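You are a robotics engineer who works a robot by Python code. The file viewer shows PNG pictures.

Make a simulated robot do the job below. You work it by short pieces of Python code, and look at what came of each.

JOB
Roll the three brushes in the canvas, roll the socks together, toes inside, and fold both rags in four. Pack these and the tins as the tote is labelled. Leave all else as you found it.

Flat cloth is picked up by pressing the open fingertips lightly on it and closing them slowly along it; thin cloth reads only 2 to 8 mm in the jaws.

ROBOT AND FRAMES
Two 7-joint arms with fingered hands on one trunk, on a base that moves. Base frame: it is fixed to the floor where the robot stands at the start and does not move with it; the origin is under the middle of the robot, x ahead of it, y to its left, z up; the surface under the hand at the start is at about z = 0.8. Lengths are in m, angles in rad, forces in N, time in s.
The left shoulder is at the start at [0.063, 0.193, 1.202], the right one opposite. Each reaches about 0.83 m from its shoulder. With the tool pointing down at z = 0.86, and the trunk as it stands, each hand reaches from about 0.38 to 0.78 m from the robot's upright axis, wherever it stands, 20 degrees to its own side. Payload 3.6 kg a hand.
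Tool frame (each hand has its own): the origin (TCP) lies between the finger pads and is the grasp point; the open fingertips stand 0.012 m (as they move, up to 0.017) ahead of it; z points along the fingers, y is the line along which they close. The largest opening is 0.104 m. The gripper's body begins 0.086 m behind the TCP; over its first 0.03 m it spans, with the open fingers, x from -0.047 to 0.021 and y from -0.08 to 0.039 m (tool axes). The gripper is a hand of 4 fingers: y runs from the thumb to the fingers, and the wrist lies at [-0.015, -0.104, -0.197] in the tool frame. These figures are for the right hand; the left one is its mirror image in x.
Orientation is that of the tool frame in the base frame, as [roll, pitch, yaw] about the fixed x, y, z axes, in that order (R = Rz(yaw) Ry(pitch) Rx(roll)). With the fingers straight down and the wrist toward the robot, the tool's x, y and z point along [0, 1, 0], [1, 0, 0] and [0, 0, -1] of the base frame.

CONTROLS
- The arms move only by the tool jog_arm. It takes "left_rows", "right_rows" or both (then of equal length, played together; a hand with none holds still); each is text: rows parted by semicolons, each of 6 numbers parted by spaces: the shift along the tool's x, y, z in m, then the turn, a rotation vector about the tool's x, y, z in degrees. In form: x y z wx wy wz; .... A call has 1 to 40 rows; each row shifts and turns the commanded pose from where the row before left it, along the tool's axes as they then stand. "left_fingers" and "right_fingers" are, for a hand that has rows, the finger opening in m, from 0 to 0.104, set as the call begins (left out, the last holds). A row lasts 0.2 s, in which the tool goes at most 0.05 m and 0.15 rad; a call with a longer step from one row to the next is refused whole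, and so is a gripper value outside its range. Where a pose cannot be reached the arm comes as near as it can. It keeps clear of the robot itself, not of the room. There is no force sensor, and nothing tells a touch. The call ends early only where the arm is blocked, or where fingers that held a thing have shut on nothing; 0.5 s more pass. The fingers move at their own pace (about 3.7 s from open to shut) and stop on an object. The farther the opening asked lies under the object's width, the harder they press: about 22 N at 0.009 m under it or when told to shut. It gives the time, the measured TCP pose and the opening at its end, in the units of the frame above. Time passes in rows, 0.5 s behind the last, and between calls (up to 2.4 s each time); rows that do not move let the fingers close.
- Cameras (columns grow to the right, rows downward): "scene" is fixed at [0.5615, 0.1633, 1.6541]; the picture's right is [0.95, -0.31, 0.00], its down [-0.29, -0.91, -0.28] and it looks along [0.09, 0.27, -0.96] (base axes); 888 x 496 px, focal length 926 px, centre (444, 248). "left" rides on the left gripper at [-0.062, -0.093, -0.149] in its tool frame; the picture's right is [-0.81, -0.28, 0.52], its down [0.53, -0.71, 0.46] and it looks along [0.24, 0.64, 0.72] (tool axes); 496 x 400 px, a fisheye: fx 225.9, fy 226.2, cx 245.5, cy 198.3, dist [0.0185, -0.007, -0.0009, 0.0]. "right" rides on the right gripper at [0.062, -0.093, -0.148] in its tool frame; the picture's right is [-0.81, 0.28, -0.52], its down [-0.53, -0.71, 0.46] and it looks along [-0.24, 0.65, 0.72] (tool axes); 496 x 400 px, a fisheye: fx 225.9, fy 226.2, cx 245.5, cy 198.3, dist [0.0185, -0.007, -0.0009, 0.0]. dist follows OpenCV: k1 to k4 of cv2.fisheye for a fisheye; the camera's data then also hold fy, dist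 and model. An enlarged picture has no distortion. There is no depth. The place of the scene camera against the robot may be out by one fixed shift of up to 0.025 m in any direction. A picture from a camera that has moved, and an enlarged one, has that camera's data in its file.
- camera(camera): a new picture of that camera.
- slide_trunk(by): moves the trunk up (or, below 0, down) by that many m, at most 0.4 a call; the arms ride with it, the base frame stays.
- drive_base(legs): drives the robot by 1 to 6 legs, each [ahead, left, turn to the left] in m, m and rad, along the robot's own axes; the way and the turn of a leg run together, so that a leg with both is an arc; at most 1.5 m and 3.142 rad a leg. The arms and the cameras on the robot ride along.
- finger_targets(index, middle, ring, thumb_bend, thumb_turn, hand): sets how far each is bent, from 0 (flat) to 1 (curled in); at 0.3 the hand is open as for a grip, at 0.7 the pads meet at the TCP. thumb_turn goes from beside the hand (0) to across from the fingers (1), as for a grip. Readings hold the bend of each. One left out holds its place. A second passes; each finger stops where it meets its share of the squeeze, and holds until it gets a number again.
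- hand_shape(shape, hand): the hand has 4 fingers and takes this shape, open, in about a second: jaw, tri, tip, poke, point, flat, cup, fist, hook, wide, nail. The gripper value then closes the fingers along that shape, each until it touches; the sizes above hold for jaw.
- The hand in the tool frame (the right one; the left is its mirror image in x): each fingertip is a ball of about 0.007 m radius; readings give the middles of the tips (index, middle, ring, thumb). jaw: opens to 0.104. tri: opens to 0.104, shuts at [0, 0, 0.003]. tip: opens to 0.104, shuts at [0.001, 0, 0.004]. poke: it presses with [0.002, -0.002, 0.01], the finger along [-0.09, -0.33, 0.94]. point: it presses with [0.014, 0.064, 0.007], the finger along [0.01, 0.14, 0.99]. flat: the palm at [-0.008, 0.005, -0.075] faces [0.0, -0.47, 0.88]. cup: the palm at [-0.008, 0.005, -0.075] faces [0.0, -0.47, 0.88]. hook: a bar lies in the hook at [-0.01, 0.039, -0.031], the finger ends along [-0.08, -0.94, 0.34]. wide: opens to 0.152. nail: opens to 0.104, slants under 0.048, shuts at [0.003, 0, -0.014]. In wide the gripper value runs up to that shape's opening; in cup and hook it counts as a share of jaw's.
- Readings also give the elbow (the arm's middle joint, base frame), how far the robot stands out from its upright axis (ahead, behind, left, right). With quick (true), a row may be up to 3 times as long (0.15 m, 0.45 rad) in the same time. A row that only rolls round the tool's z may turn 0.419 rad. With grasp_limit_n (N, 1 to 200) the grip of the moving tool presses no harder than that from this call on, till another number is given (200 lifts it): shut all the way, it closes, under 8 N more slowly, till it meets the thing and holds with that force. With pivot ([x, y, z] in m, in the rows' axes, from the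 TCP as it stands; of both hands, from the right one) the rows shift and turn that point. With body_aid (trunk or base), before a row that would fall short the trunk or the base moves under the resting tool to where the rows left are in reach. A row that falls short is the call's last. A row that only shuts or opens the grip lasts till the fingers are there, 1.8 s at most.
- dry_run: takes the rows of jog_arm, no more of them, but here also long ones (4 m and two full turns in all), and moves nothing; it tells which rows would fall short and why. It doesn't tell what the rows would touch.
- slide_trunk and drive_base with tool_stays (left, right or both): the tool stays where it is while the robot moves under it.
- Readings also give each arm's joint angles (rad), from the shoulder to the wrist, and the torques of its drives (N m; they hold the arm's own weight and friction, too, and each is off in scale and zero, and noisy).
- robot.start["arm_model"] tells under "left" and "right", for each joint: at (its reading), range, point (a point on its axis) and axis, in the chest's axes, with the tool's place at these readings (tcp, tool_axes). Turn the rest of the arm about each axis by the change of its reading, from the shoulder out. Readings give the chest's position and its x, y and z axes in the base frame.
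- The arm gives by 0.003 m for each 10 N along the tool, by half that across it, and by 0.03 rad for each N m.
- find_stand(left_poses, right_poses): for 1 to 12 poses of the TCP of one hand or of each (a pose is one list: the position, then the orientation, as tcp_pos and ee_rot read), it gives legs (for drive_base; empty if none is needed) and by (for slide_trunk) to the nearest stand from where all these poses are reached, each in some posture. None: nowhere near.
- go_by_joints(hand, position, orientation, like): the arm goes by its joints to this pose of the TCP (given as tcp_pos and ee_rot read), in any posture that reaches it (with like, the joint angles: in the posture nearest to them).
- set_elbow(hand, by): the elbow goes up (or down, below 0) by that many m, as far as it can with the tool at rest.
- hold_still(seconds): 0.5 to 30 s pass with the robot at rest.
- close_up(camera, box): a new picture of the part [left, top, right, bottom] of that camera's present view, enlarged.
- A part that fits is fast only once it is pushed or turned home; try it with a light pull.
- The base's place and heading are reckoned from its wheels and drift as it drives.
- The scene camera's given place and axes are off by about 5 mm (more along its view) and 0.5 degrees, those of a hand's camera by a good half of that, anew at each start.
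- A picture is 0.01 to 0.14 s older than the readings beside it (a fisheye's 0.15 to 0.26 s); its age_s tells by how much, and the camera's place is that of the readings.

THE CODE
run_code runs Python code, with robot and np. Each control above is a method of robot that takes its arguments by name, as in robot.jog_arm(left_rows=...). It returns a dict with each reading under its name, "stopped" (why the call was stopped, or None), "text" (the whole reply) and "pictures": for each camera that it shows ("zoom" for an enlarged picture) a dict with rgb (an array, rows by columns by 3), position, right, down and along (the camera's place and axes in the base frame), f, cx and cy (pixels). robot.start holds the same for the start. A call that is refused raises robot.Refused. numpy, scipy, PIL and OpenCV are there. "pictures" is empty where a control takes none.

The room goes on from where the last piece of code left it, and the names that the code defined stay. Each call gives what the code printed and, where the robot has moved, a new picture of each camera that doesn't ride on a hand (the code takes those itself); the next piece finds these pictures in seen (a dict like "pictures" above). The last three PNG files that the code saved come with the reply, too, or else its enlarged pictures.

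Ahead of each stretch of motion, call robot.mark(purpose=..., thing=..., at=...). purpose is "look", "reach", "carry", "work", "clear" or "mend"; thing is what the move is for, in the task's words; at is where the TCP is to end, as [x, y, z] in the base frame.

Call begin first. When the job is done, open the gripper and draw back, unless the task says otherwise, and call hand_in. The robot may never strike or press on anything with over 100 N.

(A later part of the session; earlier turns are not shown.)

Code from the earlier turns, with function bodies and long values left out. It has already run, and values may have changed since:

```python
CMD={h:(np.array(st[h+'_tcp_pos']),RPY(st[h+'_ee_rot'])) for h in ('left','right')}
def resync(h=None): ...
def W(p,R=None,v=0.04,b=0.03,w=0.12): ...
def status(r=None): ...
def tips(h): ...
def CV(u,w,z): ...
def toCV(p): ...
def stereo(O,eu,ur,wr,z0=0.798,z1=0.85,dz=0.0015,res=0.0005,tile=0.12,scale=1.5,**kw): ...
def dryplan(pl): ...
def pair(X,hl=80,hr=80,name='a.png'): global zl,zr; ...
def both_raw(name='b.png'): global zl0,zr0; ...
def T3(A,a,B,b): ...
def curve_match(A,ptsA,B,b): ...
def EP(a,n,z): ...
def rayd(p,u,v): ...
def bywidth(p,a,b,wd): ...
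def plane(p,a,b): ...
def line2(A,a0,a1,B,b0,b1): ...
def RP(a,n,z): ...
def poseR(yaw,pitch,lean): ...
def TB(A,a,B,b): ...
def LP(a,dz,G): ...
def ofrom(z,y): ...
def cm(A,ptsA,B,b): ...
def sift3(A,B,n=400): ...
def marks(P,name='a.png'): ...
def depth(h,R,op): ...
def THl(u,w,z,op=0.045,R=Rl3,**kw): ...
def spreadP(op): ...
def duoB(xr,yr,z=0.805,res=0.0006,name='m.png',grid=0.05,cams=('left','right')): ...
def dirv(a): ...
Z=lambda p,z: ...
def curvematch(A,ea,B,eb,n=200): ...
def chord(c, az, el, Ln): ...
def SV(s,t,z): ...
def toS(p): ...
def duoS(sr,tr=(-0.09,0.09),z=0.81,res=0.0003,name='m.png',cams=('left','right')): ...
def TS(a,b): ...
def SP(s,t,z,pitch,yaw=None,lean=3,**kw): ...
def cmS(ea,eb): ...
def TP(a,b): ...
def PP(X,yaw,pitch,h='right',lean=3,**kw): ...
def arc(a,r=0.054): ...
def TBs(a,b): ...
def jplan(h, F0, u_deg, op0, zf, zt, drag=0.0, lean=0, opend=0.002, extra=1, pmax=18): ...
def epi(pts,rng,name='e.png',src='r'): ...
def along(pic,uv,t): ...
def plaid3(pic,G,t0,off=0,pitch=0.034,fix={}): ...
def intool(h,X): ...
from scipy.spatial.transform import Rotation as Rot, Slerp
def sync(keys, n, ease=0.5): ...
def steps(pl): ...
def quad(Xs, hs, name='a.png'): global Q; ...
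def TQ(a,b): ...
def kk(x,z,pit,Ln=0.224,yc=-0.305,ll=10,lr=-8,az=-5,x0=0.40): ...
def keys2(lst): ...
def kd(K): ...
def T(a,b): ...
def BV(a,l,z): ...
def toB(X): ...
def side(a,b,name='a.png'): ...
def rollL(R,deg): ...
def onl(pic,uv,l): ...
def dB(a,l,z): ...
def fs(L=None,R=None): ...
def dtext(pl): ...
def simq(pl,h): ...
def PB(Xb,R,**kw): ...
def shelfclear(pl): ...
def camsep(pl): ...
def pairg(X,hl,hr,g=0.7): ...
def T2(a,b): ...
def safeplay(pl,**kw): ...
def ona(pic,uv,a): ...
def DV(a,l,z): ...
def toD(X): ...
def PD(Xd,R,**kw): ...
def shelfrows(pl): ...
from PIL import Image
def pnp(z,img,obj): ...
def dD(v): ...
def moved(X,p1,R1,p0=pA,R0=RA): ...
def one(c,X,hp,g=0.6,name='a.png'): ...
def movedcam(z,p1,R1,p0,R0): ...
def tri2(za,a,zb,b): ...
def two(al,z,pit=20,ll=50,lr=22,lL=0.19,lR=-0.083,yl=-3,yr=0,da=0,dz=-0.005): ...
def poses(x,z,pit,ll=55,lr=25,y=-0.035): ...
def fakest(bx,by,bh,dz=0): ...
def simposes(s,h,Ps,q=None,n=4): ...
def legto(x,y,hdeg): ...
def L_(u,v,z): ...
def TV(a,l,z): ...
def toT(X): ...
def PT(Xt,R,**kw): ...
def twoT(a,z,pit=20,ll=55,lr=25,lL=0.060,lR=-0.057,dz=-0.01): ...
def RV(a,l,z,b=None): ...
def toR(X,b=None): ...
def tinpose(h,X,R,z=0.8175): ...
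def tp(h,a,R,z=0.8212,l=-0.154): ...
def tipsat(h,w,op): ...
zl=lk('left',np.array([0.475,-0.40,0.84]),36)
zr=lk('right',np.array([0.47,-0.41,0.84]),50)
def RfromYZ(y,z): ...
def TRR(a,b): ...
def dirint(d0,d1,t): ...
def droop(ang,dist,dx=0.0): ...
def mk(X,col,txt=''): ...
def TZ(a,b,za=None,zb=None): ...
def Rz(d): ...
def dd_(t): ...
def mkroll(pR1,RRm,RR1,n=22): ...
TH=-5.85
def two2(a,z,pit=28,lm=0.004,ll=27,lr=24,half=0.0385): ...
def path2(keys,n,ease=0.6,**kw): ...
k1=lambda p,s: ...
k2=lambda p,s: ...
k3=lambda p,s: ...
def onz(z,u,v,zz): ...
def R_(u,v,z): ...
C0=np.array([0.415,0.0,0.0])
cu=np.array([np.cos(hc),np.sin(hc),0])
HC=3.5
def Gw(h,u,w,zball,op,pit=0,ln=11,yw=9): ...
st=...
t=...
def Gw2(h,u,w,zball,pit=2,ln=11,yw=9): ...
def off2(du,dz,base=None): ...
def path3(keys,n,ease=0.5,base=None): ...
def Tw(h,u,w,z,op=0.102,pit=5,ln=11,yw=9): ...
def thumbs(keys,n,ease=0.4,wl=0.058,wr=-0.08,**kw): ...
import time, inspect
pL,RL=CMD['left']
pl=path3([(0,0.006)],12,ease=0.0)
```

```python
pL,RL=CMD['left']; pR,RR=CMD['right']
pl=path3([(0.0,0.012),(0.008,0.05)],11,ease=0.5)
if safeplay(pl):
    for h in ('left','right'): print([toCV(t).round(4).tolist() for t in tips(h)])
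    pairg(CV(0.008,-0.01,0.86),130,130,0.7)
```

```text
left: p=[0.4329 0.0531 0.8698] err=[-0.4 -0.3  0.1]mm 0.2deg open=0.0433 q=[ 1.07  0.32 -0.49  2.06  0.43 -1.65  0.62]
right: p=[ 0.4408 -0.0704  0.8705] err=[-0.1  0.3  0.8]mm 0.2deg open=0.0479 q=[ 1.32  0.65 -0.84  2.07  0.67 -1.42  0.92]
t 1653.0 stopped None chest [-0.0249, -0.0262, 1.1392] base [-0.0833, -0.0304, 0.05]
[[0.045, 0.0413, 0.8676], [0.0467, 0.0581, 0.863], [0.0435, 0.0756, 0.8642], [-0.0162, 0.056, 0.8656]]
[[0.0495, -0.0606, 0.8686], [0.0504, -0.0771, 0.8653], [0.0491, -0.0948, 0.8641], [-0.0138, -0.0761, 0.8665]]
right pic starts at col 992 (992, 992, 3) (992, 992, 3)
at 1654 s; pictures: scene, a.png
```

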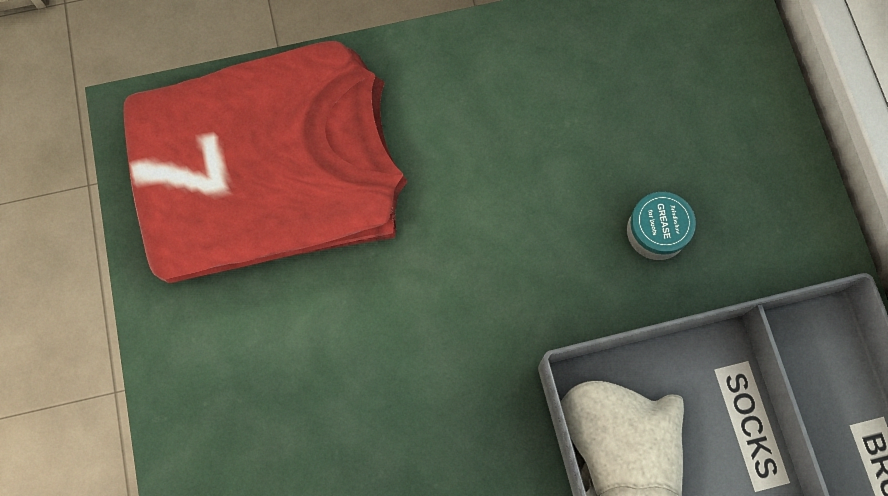

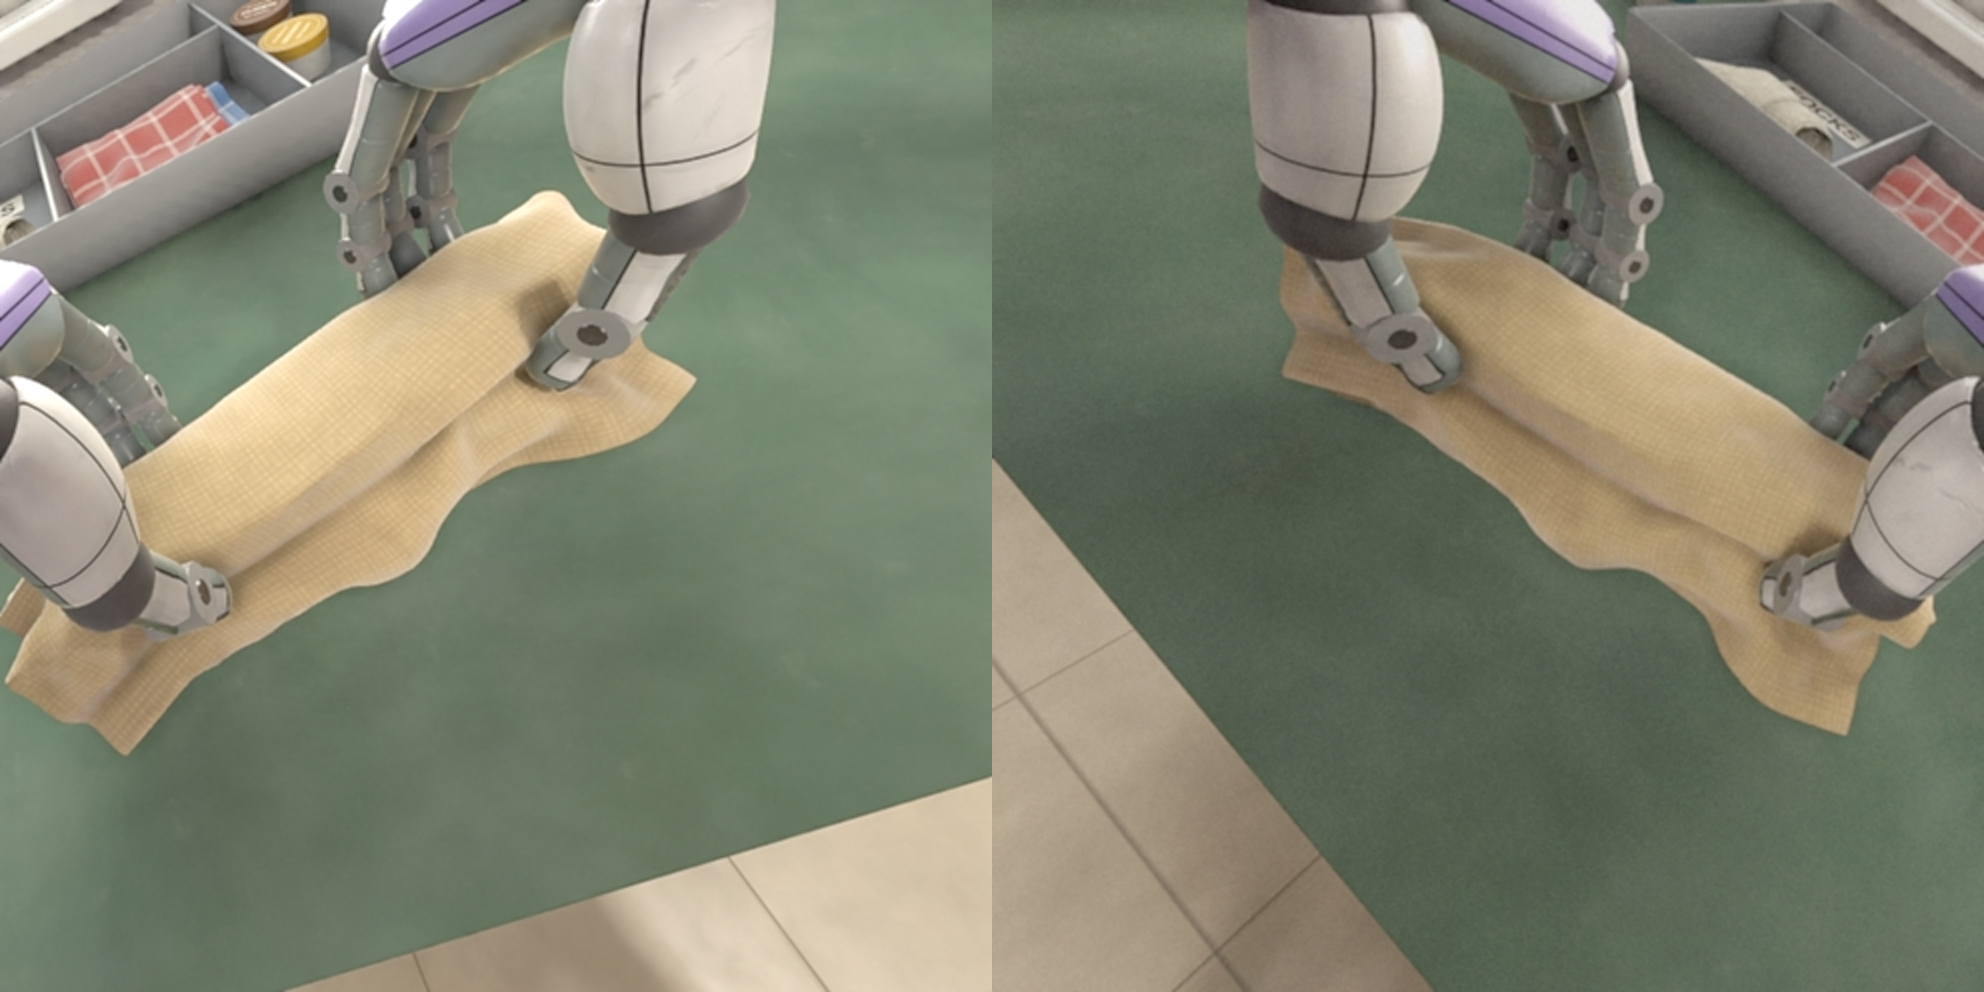

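```python
for nm,a,b in [('R corner',(697,378),(1846,735)),('L corner',(127,755),(1283,374)),('bump',(410,575),(1578,566)),('R bump',(620,448),(1750,695))]:
    X,e=TBs(a,b); print(nm,toCV(X).round(4),e)
resync()
TM0=(tips('left')[3]+tips('right')[3])/2
B0=Rz(HC)
REL={h:(B0.T@(CMD[h][0]-TM0),B0.T@CMD[h][1]) for h in ('left','right')}
def Ry_(deg): return Rot.from_euler('y',deg,degrees=True).as_matrix()
def bun(X,hd,dp):
    B=Rz(hd)@Ry_(-dp)
    return {h:W(np.array(X)+B@REL[h][0],B@REL[h][1]) for h in REL}
def bunpath(keys,n,ease=0.5):
    ks=[bun(*k) for k in keys]; return sync({h:[k[h] for k in ks] for h in REL},n,ease)
t=bun(TM0,HC,30); print(t['left']['R'][:,2],toT(TM0),toT([st['base'][0],st['base'][1],0]))
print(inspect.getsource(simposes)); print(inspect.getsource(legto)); print(st['stands out'])
```

```text
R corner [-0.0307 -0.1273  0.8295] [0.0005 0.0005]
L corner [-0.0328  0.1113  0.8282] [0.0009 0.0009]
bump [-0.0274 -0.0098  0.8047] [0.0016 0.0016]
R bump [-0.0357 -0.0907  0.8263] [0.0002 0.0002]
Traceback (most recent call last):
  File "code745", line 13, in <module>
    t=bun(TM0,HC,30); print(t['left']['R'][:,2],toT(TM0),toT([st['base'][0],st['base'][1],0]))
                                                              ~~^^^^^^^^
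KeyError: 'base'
at 1654 s; pictures: none, as the robot has not moved
```

```python
print([k for k in st.keys()])
print(st['stands out'])
t=bun(TM0,HC,30); print(t['left']['R'][:,2],toT(TM0),toT([-0.0833,-0.0304,0]))
```

```text
['stopped', 'text', 'clock', 'left_tcp_pos', 'left_ee_rot', 'left_opening', 'left_shape', 'left_bend', 'left_fingertips', 'left_joint angles', 'left_joint torques', 'left_elbow', 'right_tcp_pos', 'right_ee_rot', 'right_opening', 'right_shape', 'right_bend', 'right_fingertips', 'right_joint angles', 'right_joint torques', 'right_elbow', "left joints allow a turn about the tool's z of", "right joints allow a turn about the tool's z of", 'trunk travel left (down, up)', 'robot x, y, heading', 'stands out', 'chest position', 'chest axes', 'pictures']
[0.59, 0.27, 0.35, 0.44]
[ 0.49281461 -0.1639107  -0.85455663] [-0.3709  0.0068  0.8661] [-0.8503 -0.0618  0.    ]
at 1654 s; pictures: none, as the robot has not moved
```

```python
def handpts(h,op_extra=0.0):
    ft=np.array(st[h+'_fingertips']); P=[]
    for t in ft[:3]:
        y=t[1]+op_extra/2
        P+=[((t[0],y,t[2]),0.0075,'tip'),((t[0],y+0.007,t[2]-0.015),0.008,'DIP'),((t[0],y+0.0125-op_extra*0.15,t[2]-0.039),0.009,'PIP'),((t[0],y+0.004-op_extra*0.45,t[2]-0.085),0.012,'MCP')]
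    t=ft[3]; y=t[1]-op_extra/2
    P+=[((t[0],y,t[2]),0.0075,'ttip'),((t[0],y-0.0085,t[2]-0.019),0.0095,'tIP'),((t[0],y-0.0105+op_extra*0.12,t[2]-0.037),0.009,'tmid'),((t[0],y-0.0125+op_extra*0.25,t[2]-0.054),0.013,'tMCP'),((t[0],y-0.018+op_extra*0.4,t[2]-0.08),0.016,'tbase')]
    return P
def boxd(a,z,a0,a1,z0,z1): return np.hypot(max(a0-a,0,a-a1),max(z0-z,0,z-z1))
OBS={'div':(0.093,0.097,0.80,0.848),'far':(0.19,0.196,0.80,0.851),'sill':(0.22,0.30,0.868,0.902)}
def clr(ws,op_extra=0.0):
    out={}
    for h,w in ws.items():
        for t,r,nm in handpts(h,op_extra):
            a,l,z=toT(w['p']+w['R']@np.array(t))
            for k,b in OBS.items():
                d=boxd(a,z,*b)-r
                if k not in out or d<out[k][0]: out[k]=(round(d,4),h[0]+nm)
    return out
for dp in (20,30,40):
    for a,z in ((0.145,0.87),(0.15,0.86),(0.14,0.845),(0.135,0.838),(0.135,0.83),(0.125,0.84)):
        print(dp,a,z,clr(bun(TV(a,0.088,z),TH,dp)))
Bp=TV(-0.657,0.09,0); s=fakest(Bp[0],Bp[1],TH,0)
for dp in (20,30,40):
    K=[bun(TV(-0.178,0.09,0.93),TH,10),bun(TV(0.0,0.088,0.93),TH,18),bun(TV(0.145,0.088,0.91),TH,dp),bun(TV(0.15,0.088,0.86),TH,dp),bun(TV(0.135,0.088,0.835),TH,dp)]
    for h in ('left','right'):
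        print(dp,h,simposes(s,h,[(k[h]['p'],k[h]['R']) for k in K])[[0,2,4]].round(2).tolist())
```

```text
20 0.145 0.87 {'div': (np.float64(0.0391), 'ltIP'), 'far': (np.float64(0.03), 'ltip'), 'sill': (np.float64(0.0053), 'rDIP')}
20 0.15 0.86 {'div': (np.float64(0.0364), 'ltIP'), 'far': (np.float64(0.0213), 'ltip'), 'sill': (np.float64(-0.0012), 'rDIP')}
20 0.14 0.845 {'div': (np.float64(0.0205), 'ltIP'), 'far': (np.float64(0.0047), 'ltip'), 'sill': (np.float64(0.0088), 'rDIP')}
20 0.135 0.838 {'div': (np.float64(0.0138), 'ltIP'), 'far': (np.float64(-0.0023), 'ltip'), 'sill': (np.float64(0.0138), 'rDIP')}
20 0.135 0.83 {'div': (np.float64(0.0102), 'ltmid'), 'far': (np.float64(-0.0075), 'ltip'), 'sill': (np.float64(0.0138), 'rDIP')}
20 0.125 0.84 {'div': (np.float64(0.0047), 'ltIP'), 'far': (np.float64(0.0019), 'ltip'), 'sill': (np.float64(0.0238), 'rDIP')}
30 0.145 0.87 {'div': (np.float64(0.0356), 'ltIP'), 'far': (np.float64(0.0391), 'ltip'), 'sill': (np.float64(0.0105), 'rtip')}
30 0.15 0.86 {'div': (np.float64(0.0331), 'ltIP'), 'far': (np.float64(0.0295), 'ltip'), 'sill': (np.float64(0.0055), 'rtip')}
30 0.14 0.845 {'div': (np.float64(0.0176), 'ltIP'), 'far': (np.float64(0.0141), 'ltip'), 'sill': (np.float64(0.0155), 'rtip')}
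30 0.135 0.838 {'div': (np.float64(0.0095), 'ltmid'), 'far': (np.float64(0.0075), 'ltip'), 'sill': (np.float64(0.0205), 'rtip')}
30 0.135 0.83 {'div': (np.float64(0.0037), 'ltmid'), 'far': (np.float64(-0.0003), 'ltip'), 'sill': (np.float64(0.0211), 'rtip')}
30 0.125 0.84 {'div': (np.float64(0.0018), 'ltIP'), 'far': (np.float64(0.0124), 'ltip'), 'sill': (np.float64(0.0305), 'rtip')}
40 0.145 0.87 {'div': (np.float64(0.0322), 'ltIP'), 'far': (np.float64(0.0412), 'rttip'), 'sill': (np.float64(0.0184), 'rtip')}
40 0.15 0.86 {'div': (np.float64(0.0296), 'ltmid'), 'far': (np.float64(0.0332), 'rttip'), 'sill': (np.float64(0.0119), 'rtip')}
40 0.14 0.845 {'div': (np.float64(0.0116), 'ltmid'), 'far': (np.float64(0.0229), 'ltip'), 'sill': (np.float64(0.0219), 'rtip')}
40 0.135 0.838 {'div': (np.float64(0.003), 'ltmid'), 'far': (np.float64(0.0173), 'ltip'), 'sill': (np.float64(0.0269), 'rtip')}
40 0.135 0.83 {'div': (np.float64(-0.0022), 'ltmid'), 'far': (np.float64(0.0098), 'ltip'), 'sill': (np.float64(0.0269), 'rtip')}
40 0.125 0.84 {'div': (np.float64(-0.0003), 'ltIP'), 'far': (np.float64(0.0232), 'ltip'), 'sill': (np.float64(0.0369), 'rtip')}
20 left [[1.13, 0.34, -0.47, 2.24, 0.41, -1.72, 0.63, 0.0, 0.0], [1.92, -0.07, -0.4, 0.2, 0.61, -0.55, -0.13, 3.98, 0.01], [1.79, -0.08, -0.36, 0.19, 0.62, -0.43, -0.21, 6.03, 0.02]]
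20 right [[1.39, 0.66, -0.81, 2.24, 0.59, -1.52, 0.99, 0.0, 0.0], [1.93, -0.03, -0.72, 0.21, 0.91, -0.53, -0.09, 2.6, 0.01], [1.81, -0.03, -0.75, 0.19, 0.96, -0.4, -0.16, 4.47, 0.01]]
30 left [[1.13, 0.34, -0.47, 2.24, 0.41, -1.72, 0.63, 0.0, 0.0], [1.69, 0.04, -0.51, 0.67, 0.49, -0.55, 0.1, 0.03, 0.0], [1.59, 0.02, -0.5, 0.58, 0.51, -0.38, 0.02, 0.01, 0.0]]
30 right [[1.39, 0.66, -0.81, 2.24, 0.59, -1.52, 0.99, 0.0, 0.0], [1.76, 0.16, -0.89, 0.7, 0.65, -0.48, 0.34, 0.03, 0.0], [1.65, 0.13, -0.87, 0.61, 0.6, -0.33, 0.32, 0.01, 0.0]]
40 left [[1.13, 0.34, -0.47, 2.24, 0.41, -1.72, 0.63, 0.0, 0.0], [1.56, 0.1, -0.54, 0.86, 0.33, -0.41, 0.23, 0.02, 0.0], [1.47, 0.07, -0.53, 0.75, 0.3, -0.24, 0.21, 0.0, 0.0]]
40 right [[1.39, 0.66, -0.81, 2.24, 0.59, -1.52, 0.99, 0.0, 0.0], [1.64, 0.22, -0.86, 0.88, 0.3, -0.37, 0.59, 0.02, 0.0], [1.51, 0.16, -0.76, 0.77, 0.14, -0.22, 0.61, 0.0, 0.0]]
at 1654 s; pictures: none, as the robot has not moved
```

```python
pl=bunpath([(TM0+[0,0,0.066],HC,14)],9,ease=0.8)
robot.mark(purpose='carry',thing='canvas roll with the brushes',at=TV(0.16,0.15,0.85).tolist())
if safeplay(pl):
    Bp=TV(-0.657,0.09,0)
    st=robot.drive_base(legs=[legto(Bp[0],Bp[1],TH-(HC-np.degrees(0.05)))]); resync(); status()
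    print(toT(tips('left')[3]),toT(tips('right')[3]))
    both_raw()
```

```text
STOPPED stopped in row 9 (left hand): the held thing left the tool; the commanded pose is now the measured one
left: p=[0.4313 0.0531 0.9446] err=[0.4 0.1 0.2]mm 0.4deg open=0.0317 q=[ 1.12  0.34 -0.49  2.26  0.33 -1.67  0.64]
right: p=[ 0.4387 -0.0709  0.9444] err=[ 0.1 -0.4 -0.8]mm 0.5deg open=0.0367 q=[ 1.37  0.7  -0.81  2.26  0.55 -1.45  0.98]
t 1656.3 stopped stopped in row 9 (left hand): the held thing left the tool; the commanded pose is now the measured one chest [-0.0251, -0.0263, 1.1399] base [-0.0833, -0.0304, 0.05]
stopped
at 1656 s; pictures: scene
```

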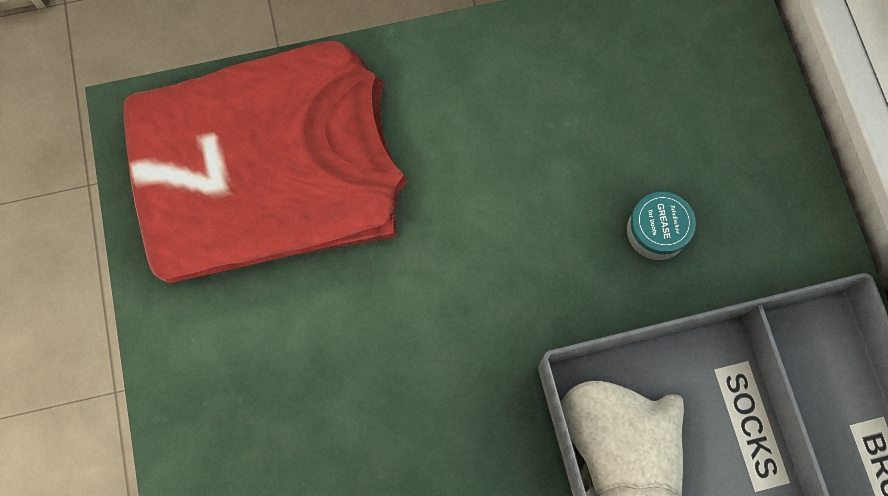

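```python
both_raw()
pairg(CV(0.0,-0.0,0.82),110,110,0.7)
```

```text
right pic starts at col 992 (992, 992, 3) (992, 992, 3)
at 1657 s; pictures: b.png, a.png
```

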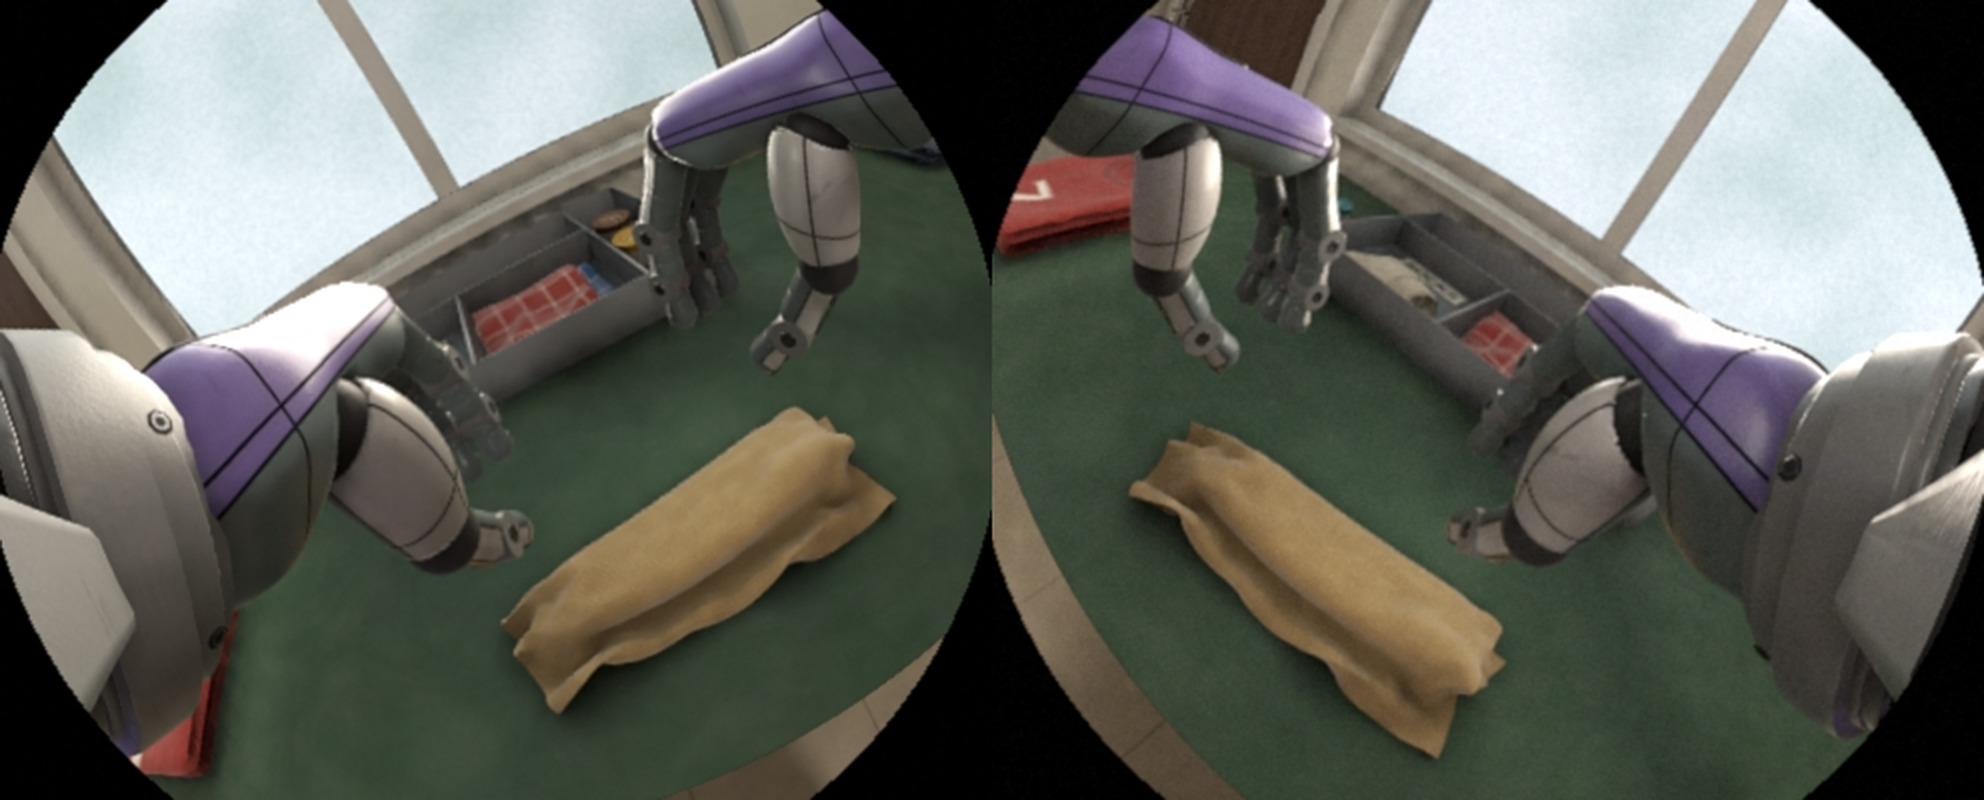

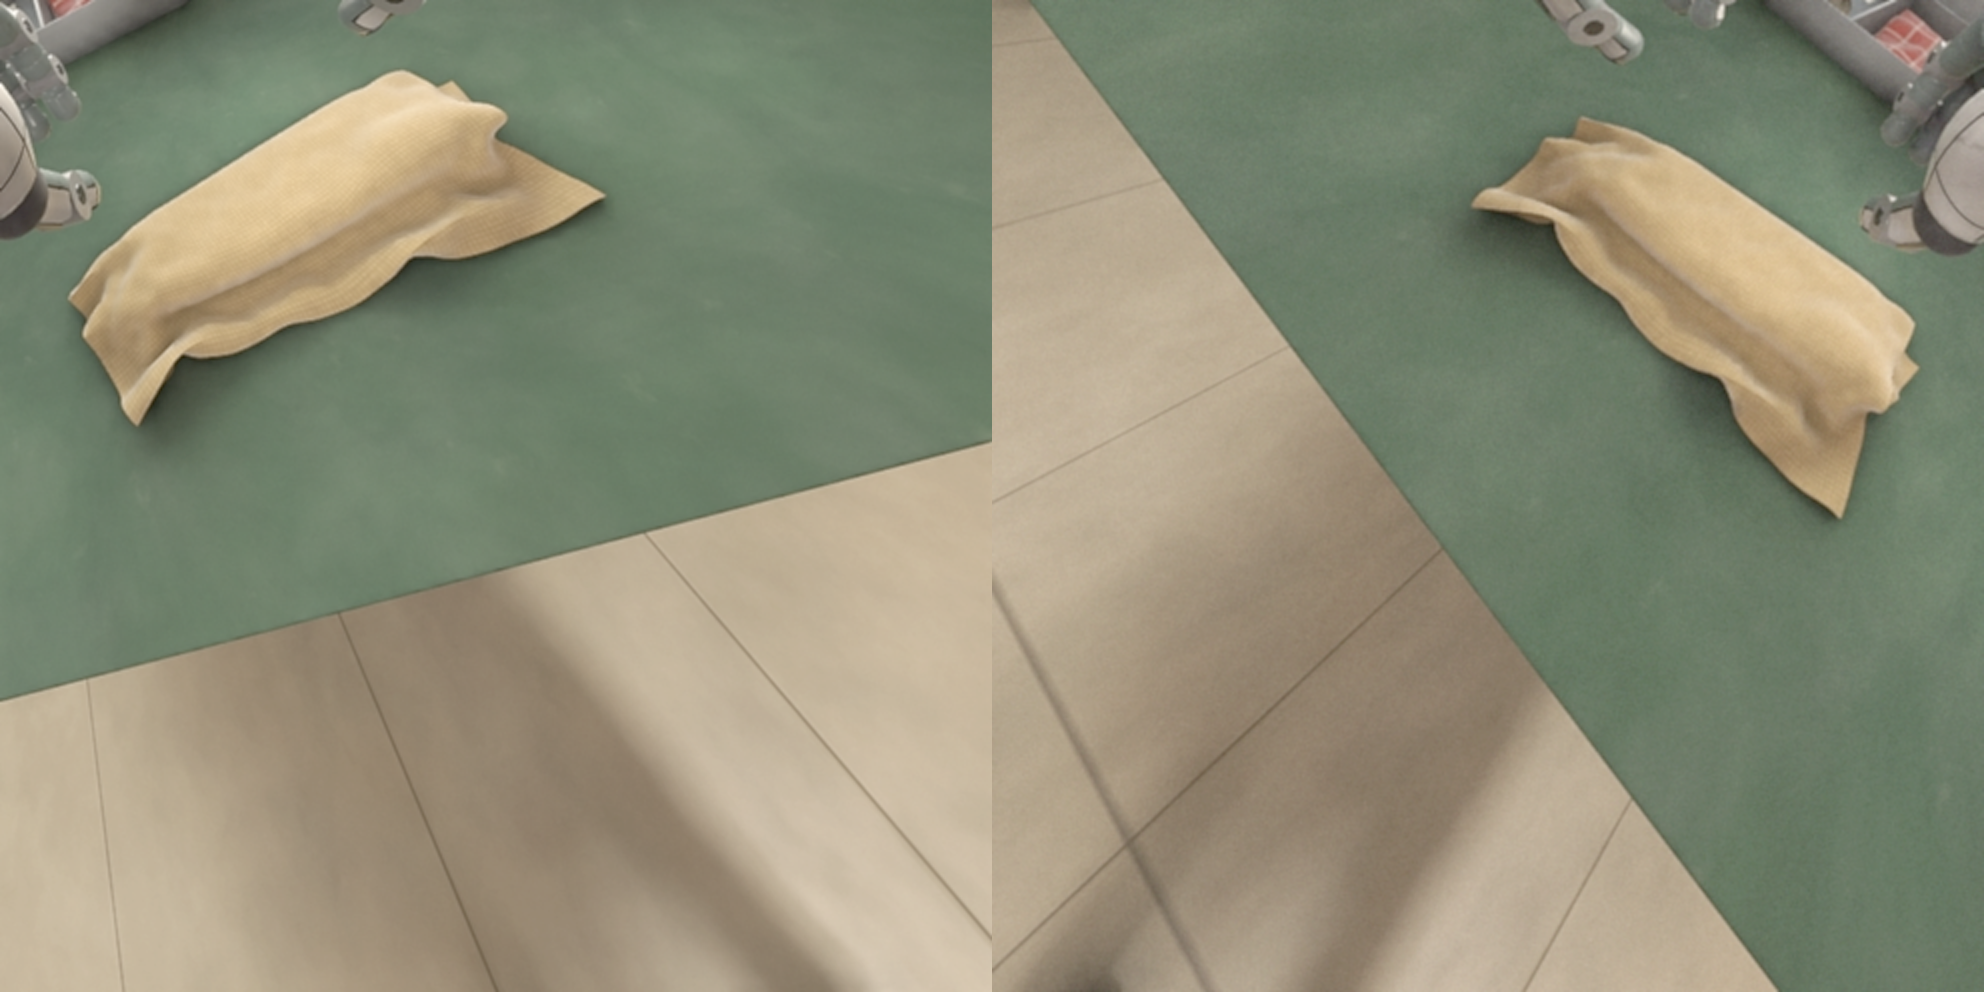

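```python
pairg(CV(0.0,-0.005,0.815),80,80,0.8)
```

```text
right pic starts at col 992 (992, 992, 3) (992, 992, 3)
at 1657 s; pictures: a.png
```

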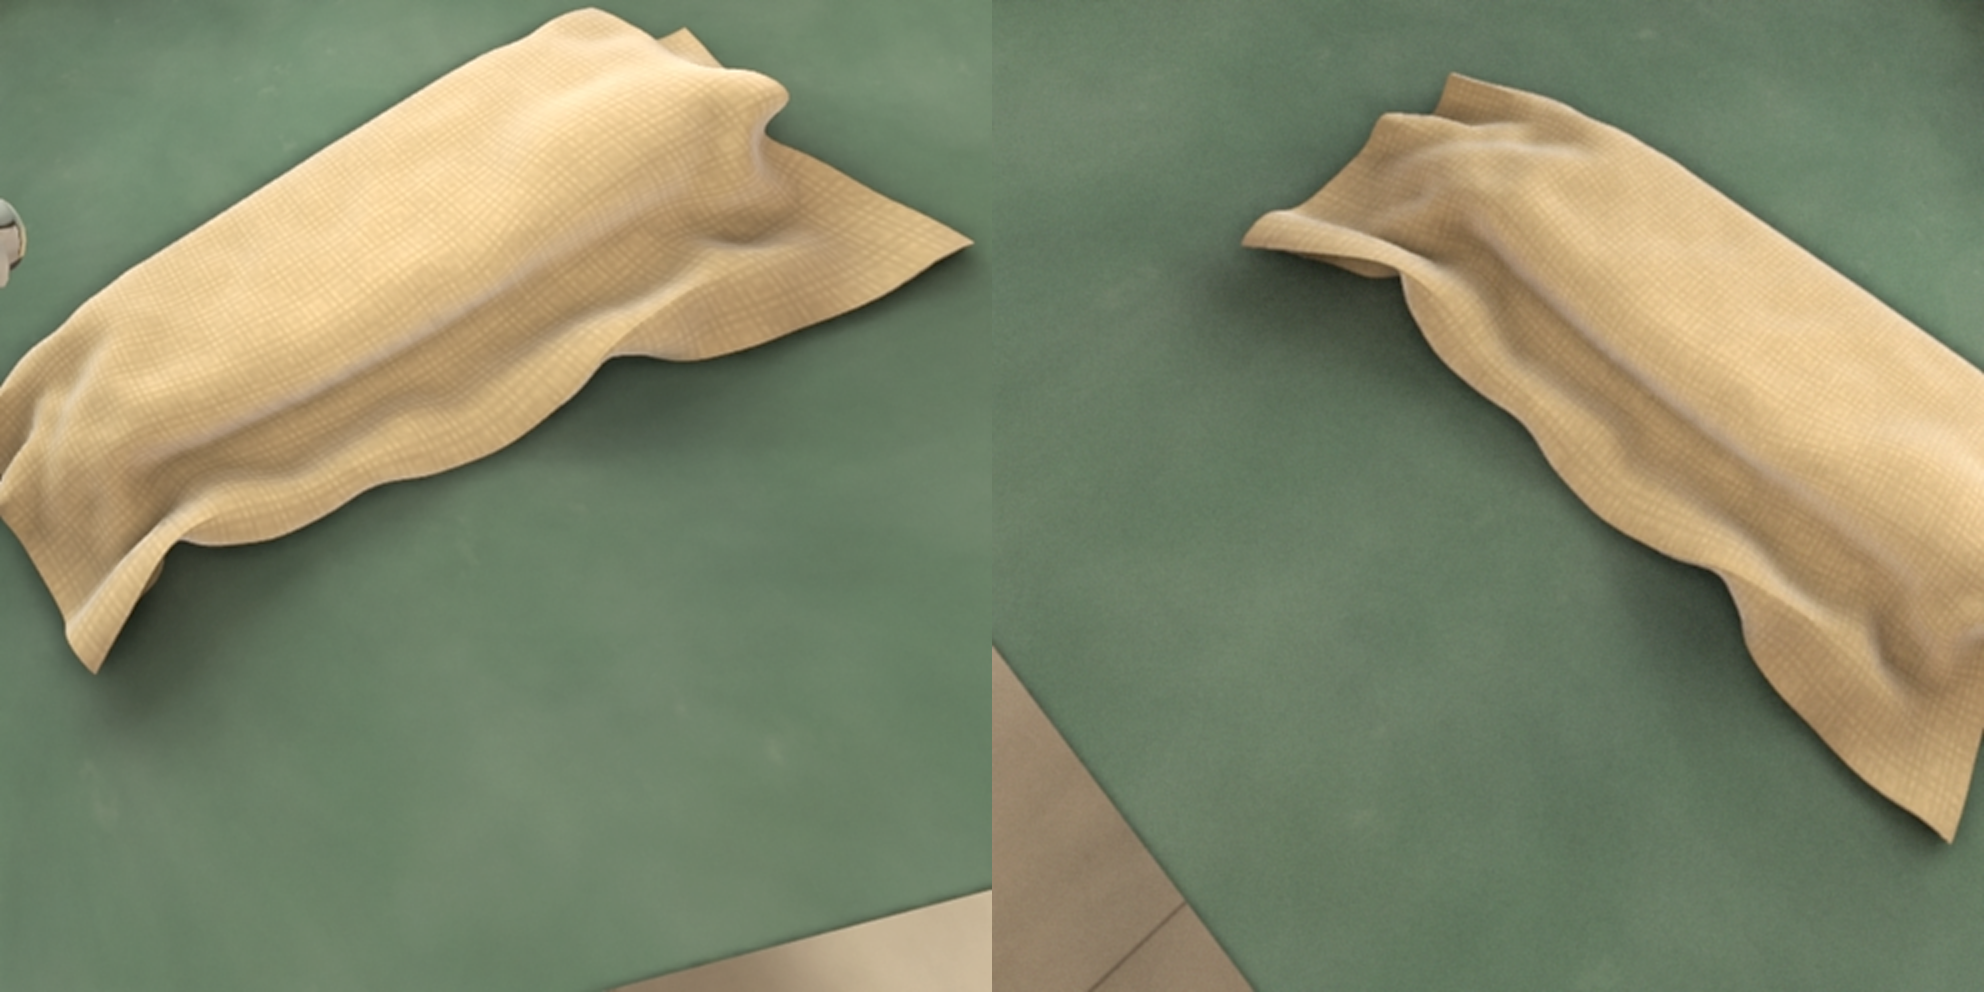

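```python
S=stereo(C0,cu,(-0.085,0.075),(-0.145,0.14),0.798,0.85,0.001,res=0.0005,tile=0.08,scale=2.5,thr=0.35,grid=0.01,stack='v')
print(type(S), [ (k,getattr(v,'shape',None)) for k,v in S.items()] if isinstance(S,dict) else len(S))
```

```text
<class 'dict'> [('Z', (320, 570)), ('s', (320, 570)), ('col', (320, 570, 3)), ('ur', None), ('wr', None), ('res', None)]
at 1657 s; pictures: h.png
```

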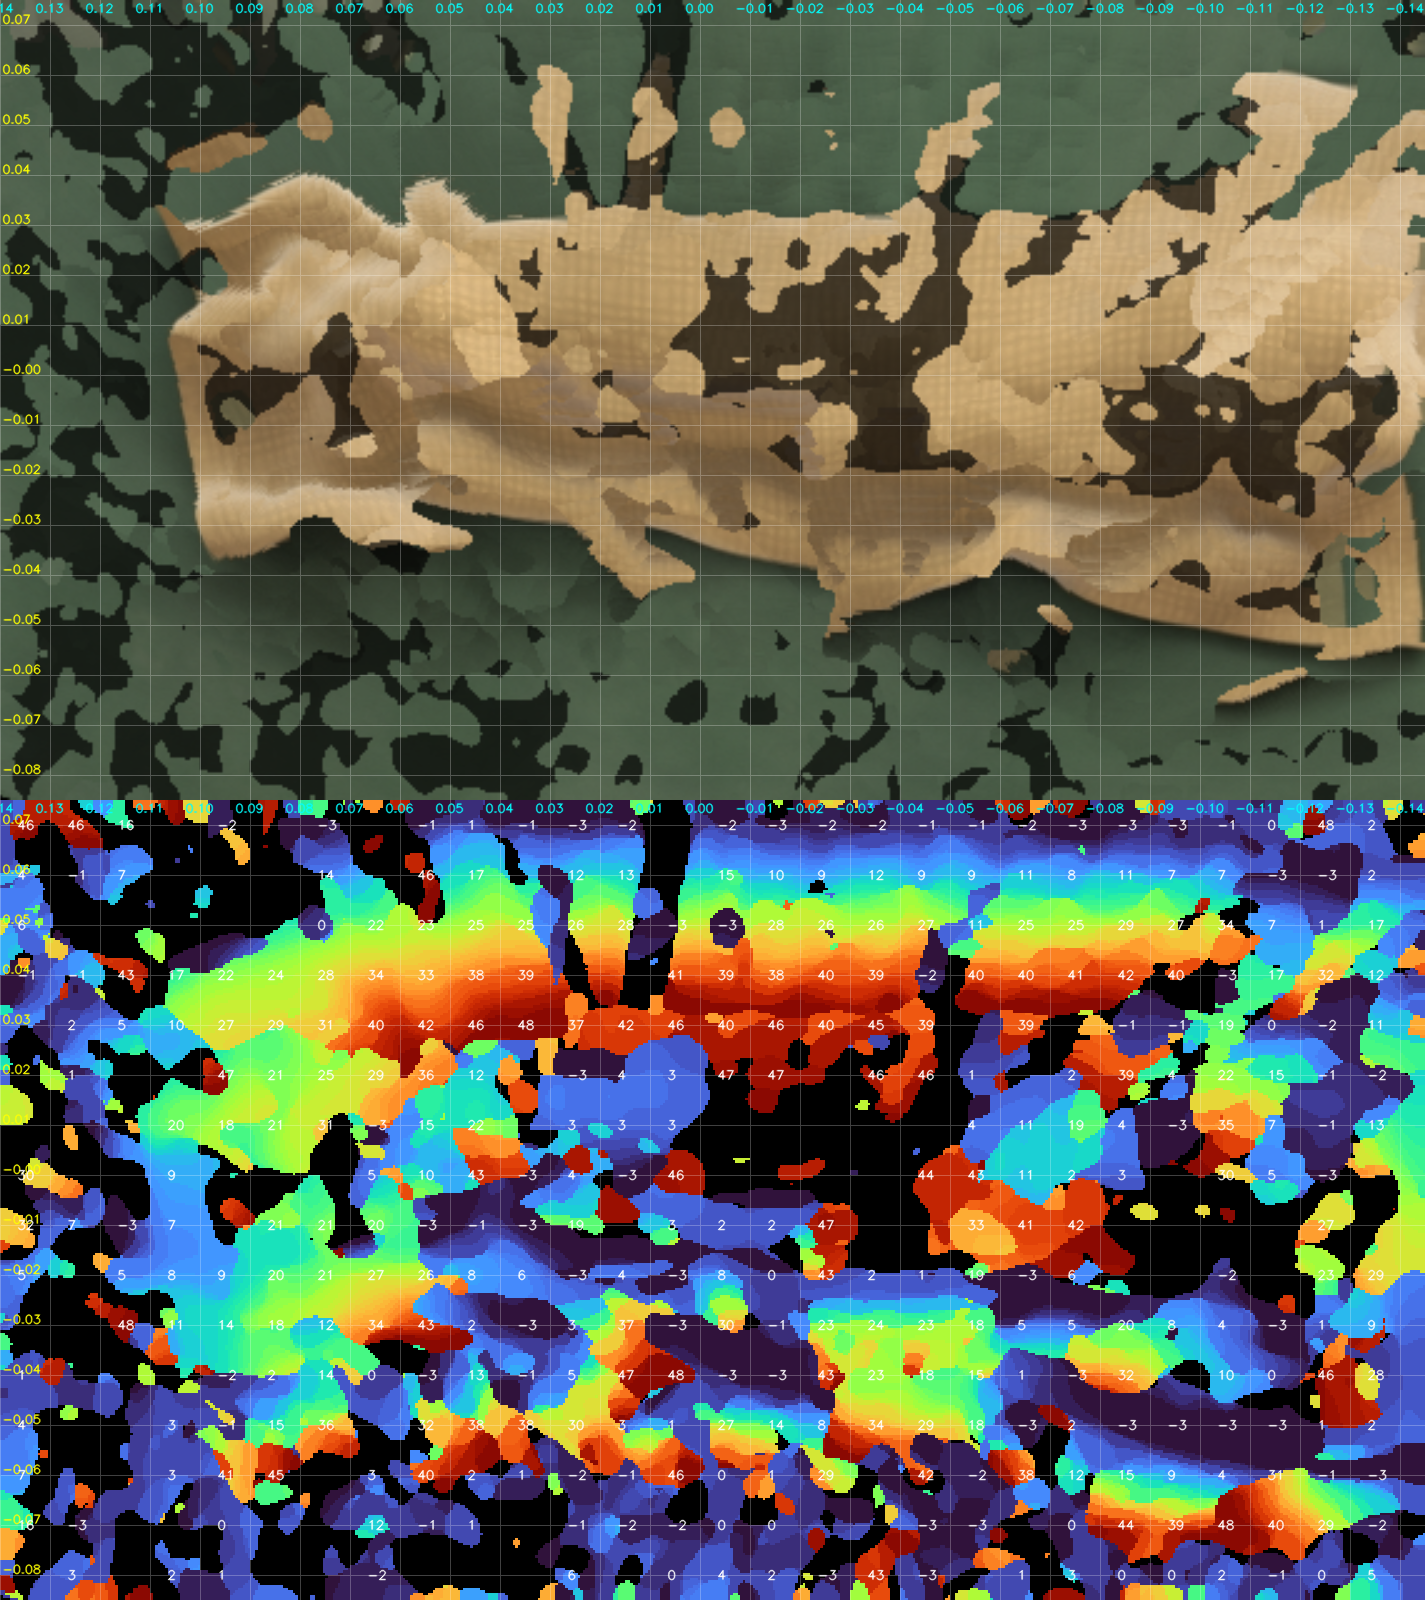

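```python
for nm,a,b in [('R corner',(972,242),(1950,843)),('L corner',(95,673),(1243,243)),('notch L',(178,540),(1402,275)),('notch R',(610,358),(1718,572))]:
    X,e=TBs(a,b); print(nm,toCV(X).round(4),e)
pairg(CV(0.01,0.07,0.815),50,36,0.9); zlA,zrA=zl,zr; Image.open('a.png').save('l.png')
pairg(CV(0.01,-0.11,0.815),36,50,0.9); zlB,zrB=zl,zr
```

```text
R corner [-0.0555 -0.1445  0.802 ] [0.0003 0.0003]
L corner [-0.036   0.0976  0.8132] [0.0007 0.0007]
notch L [-0.0219  0.0625  0.8144] [0.0004 0.0004]
notch R [-0.0386 -0.0577  0.8123] [0.0007 0.0007]
right pic starts at col 992 (992, 992, 3) (992, 992, 3)
right pic starts at col 992 (992, 992, 3) (992, 992, 3)
at 1657 s; pictures: l.png, a.png
```

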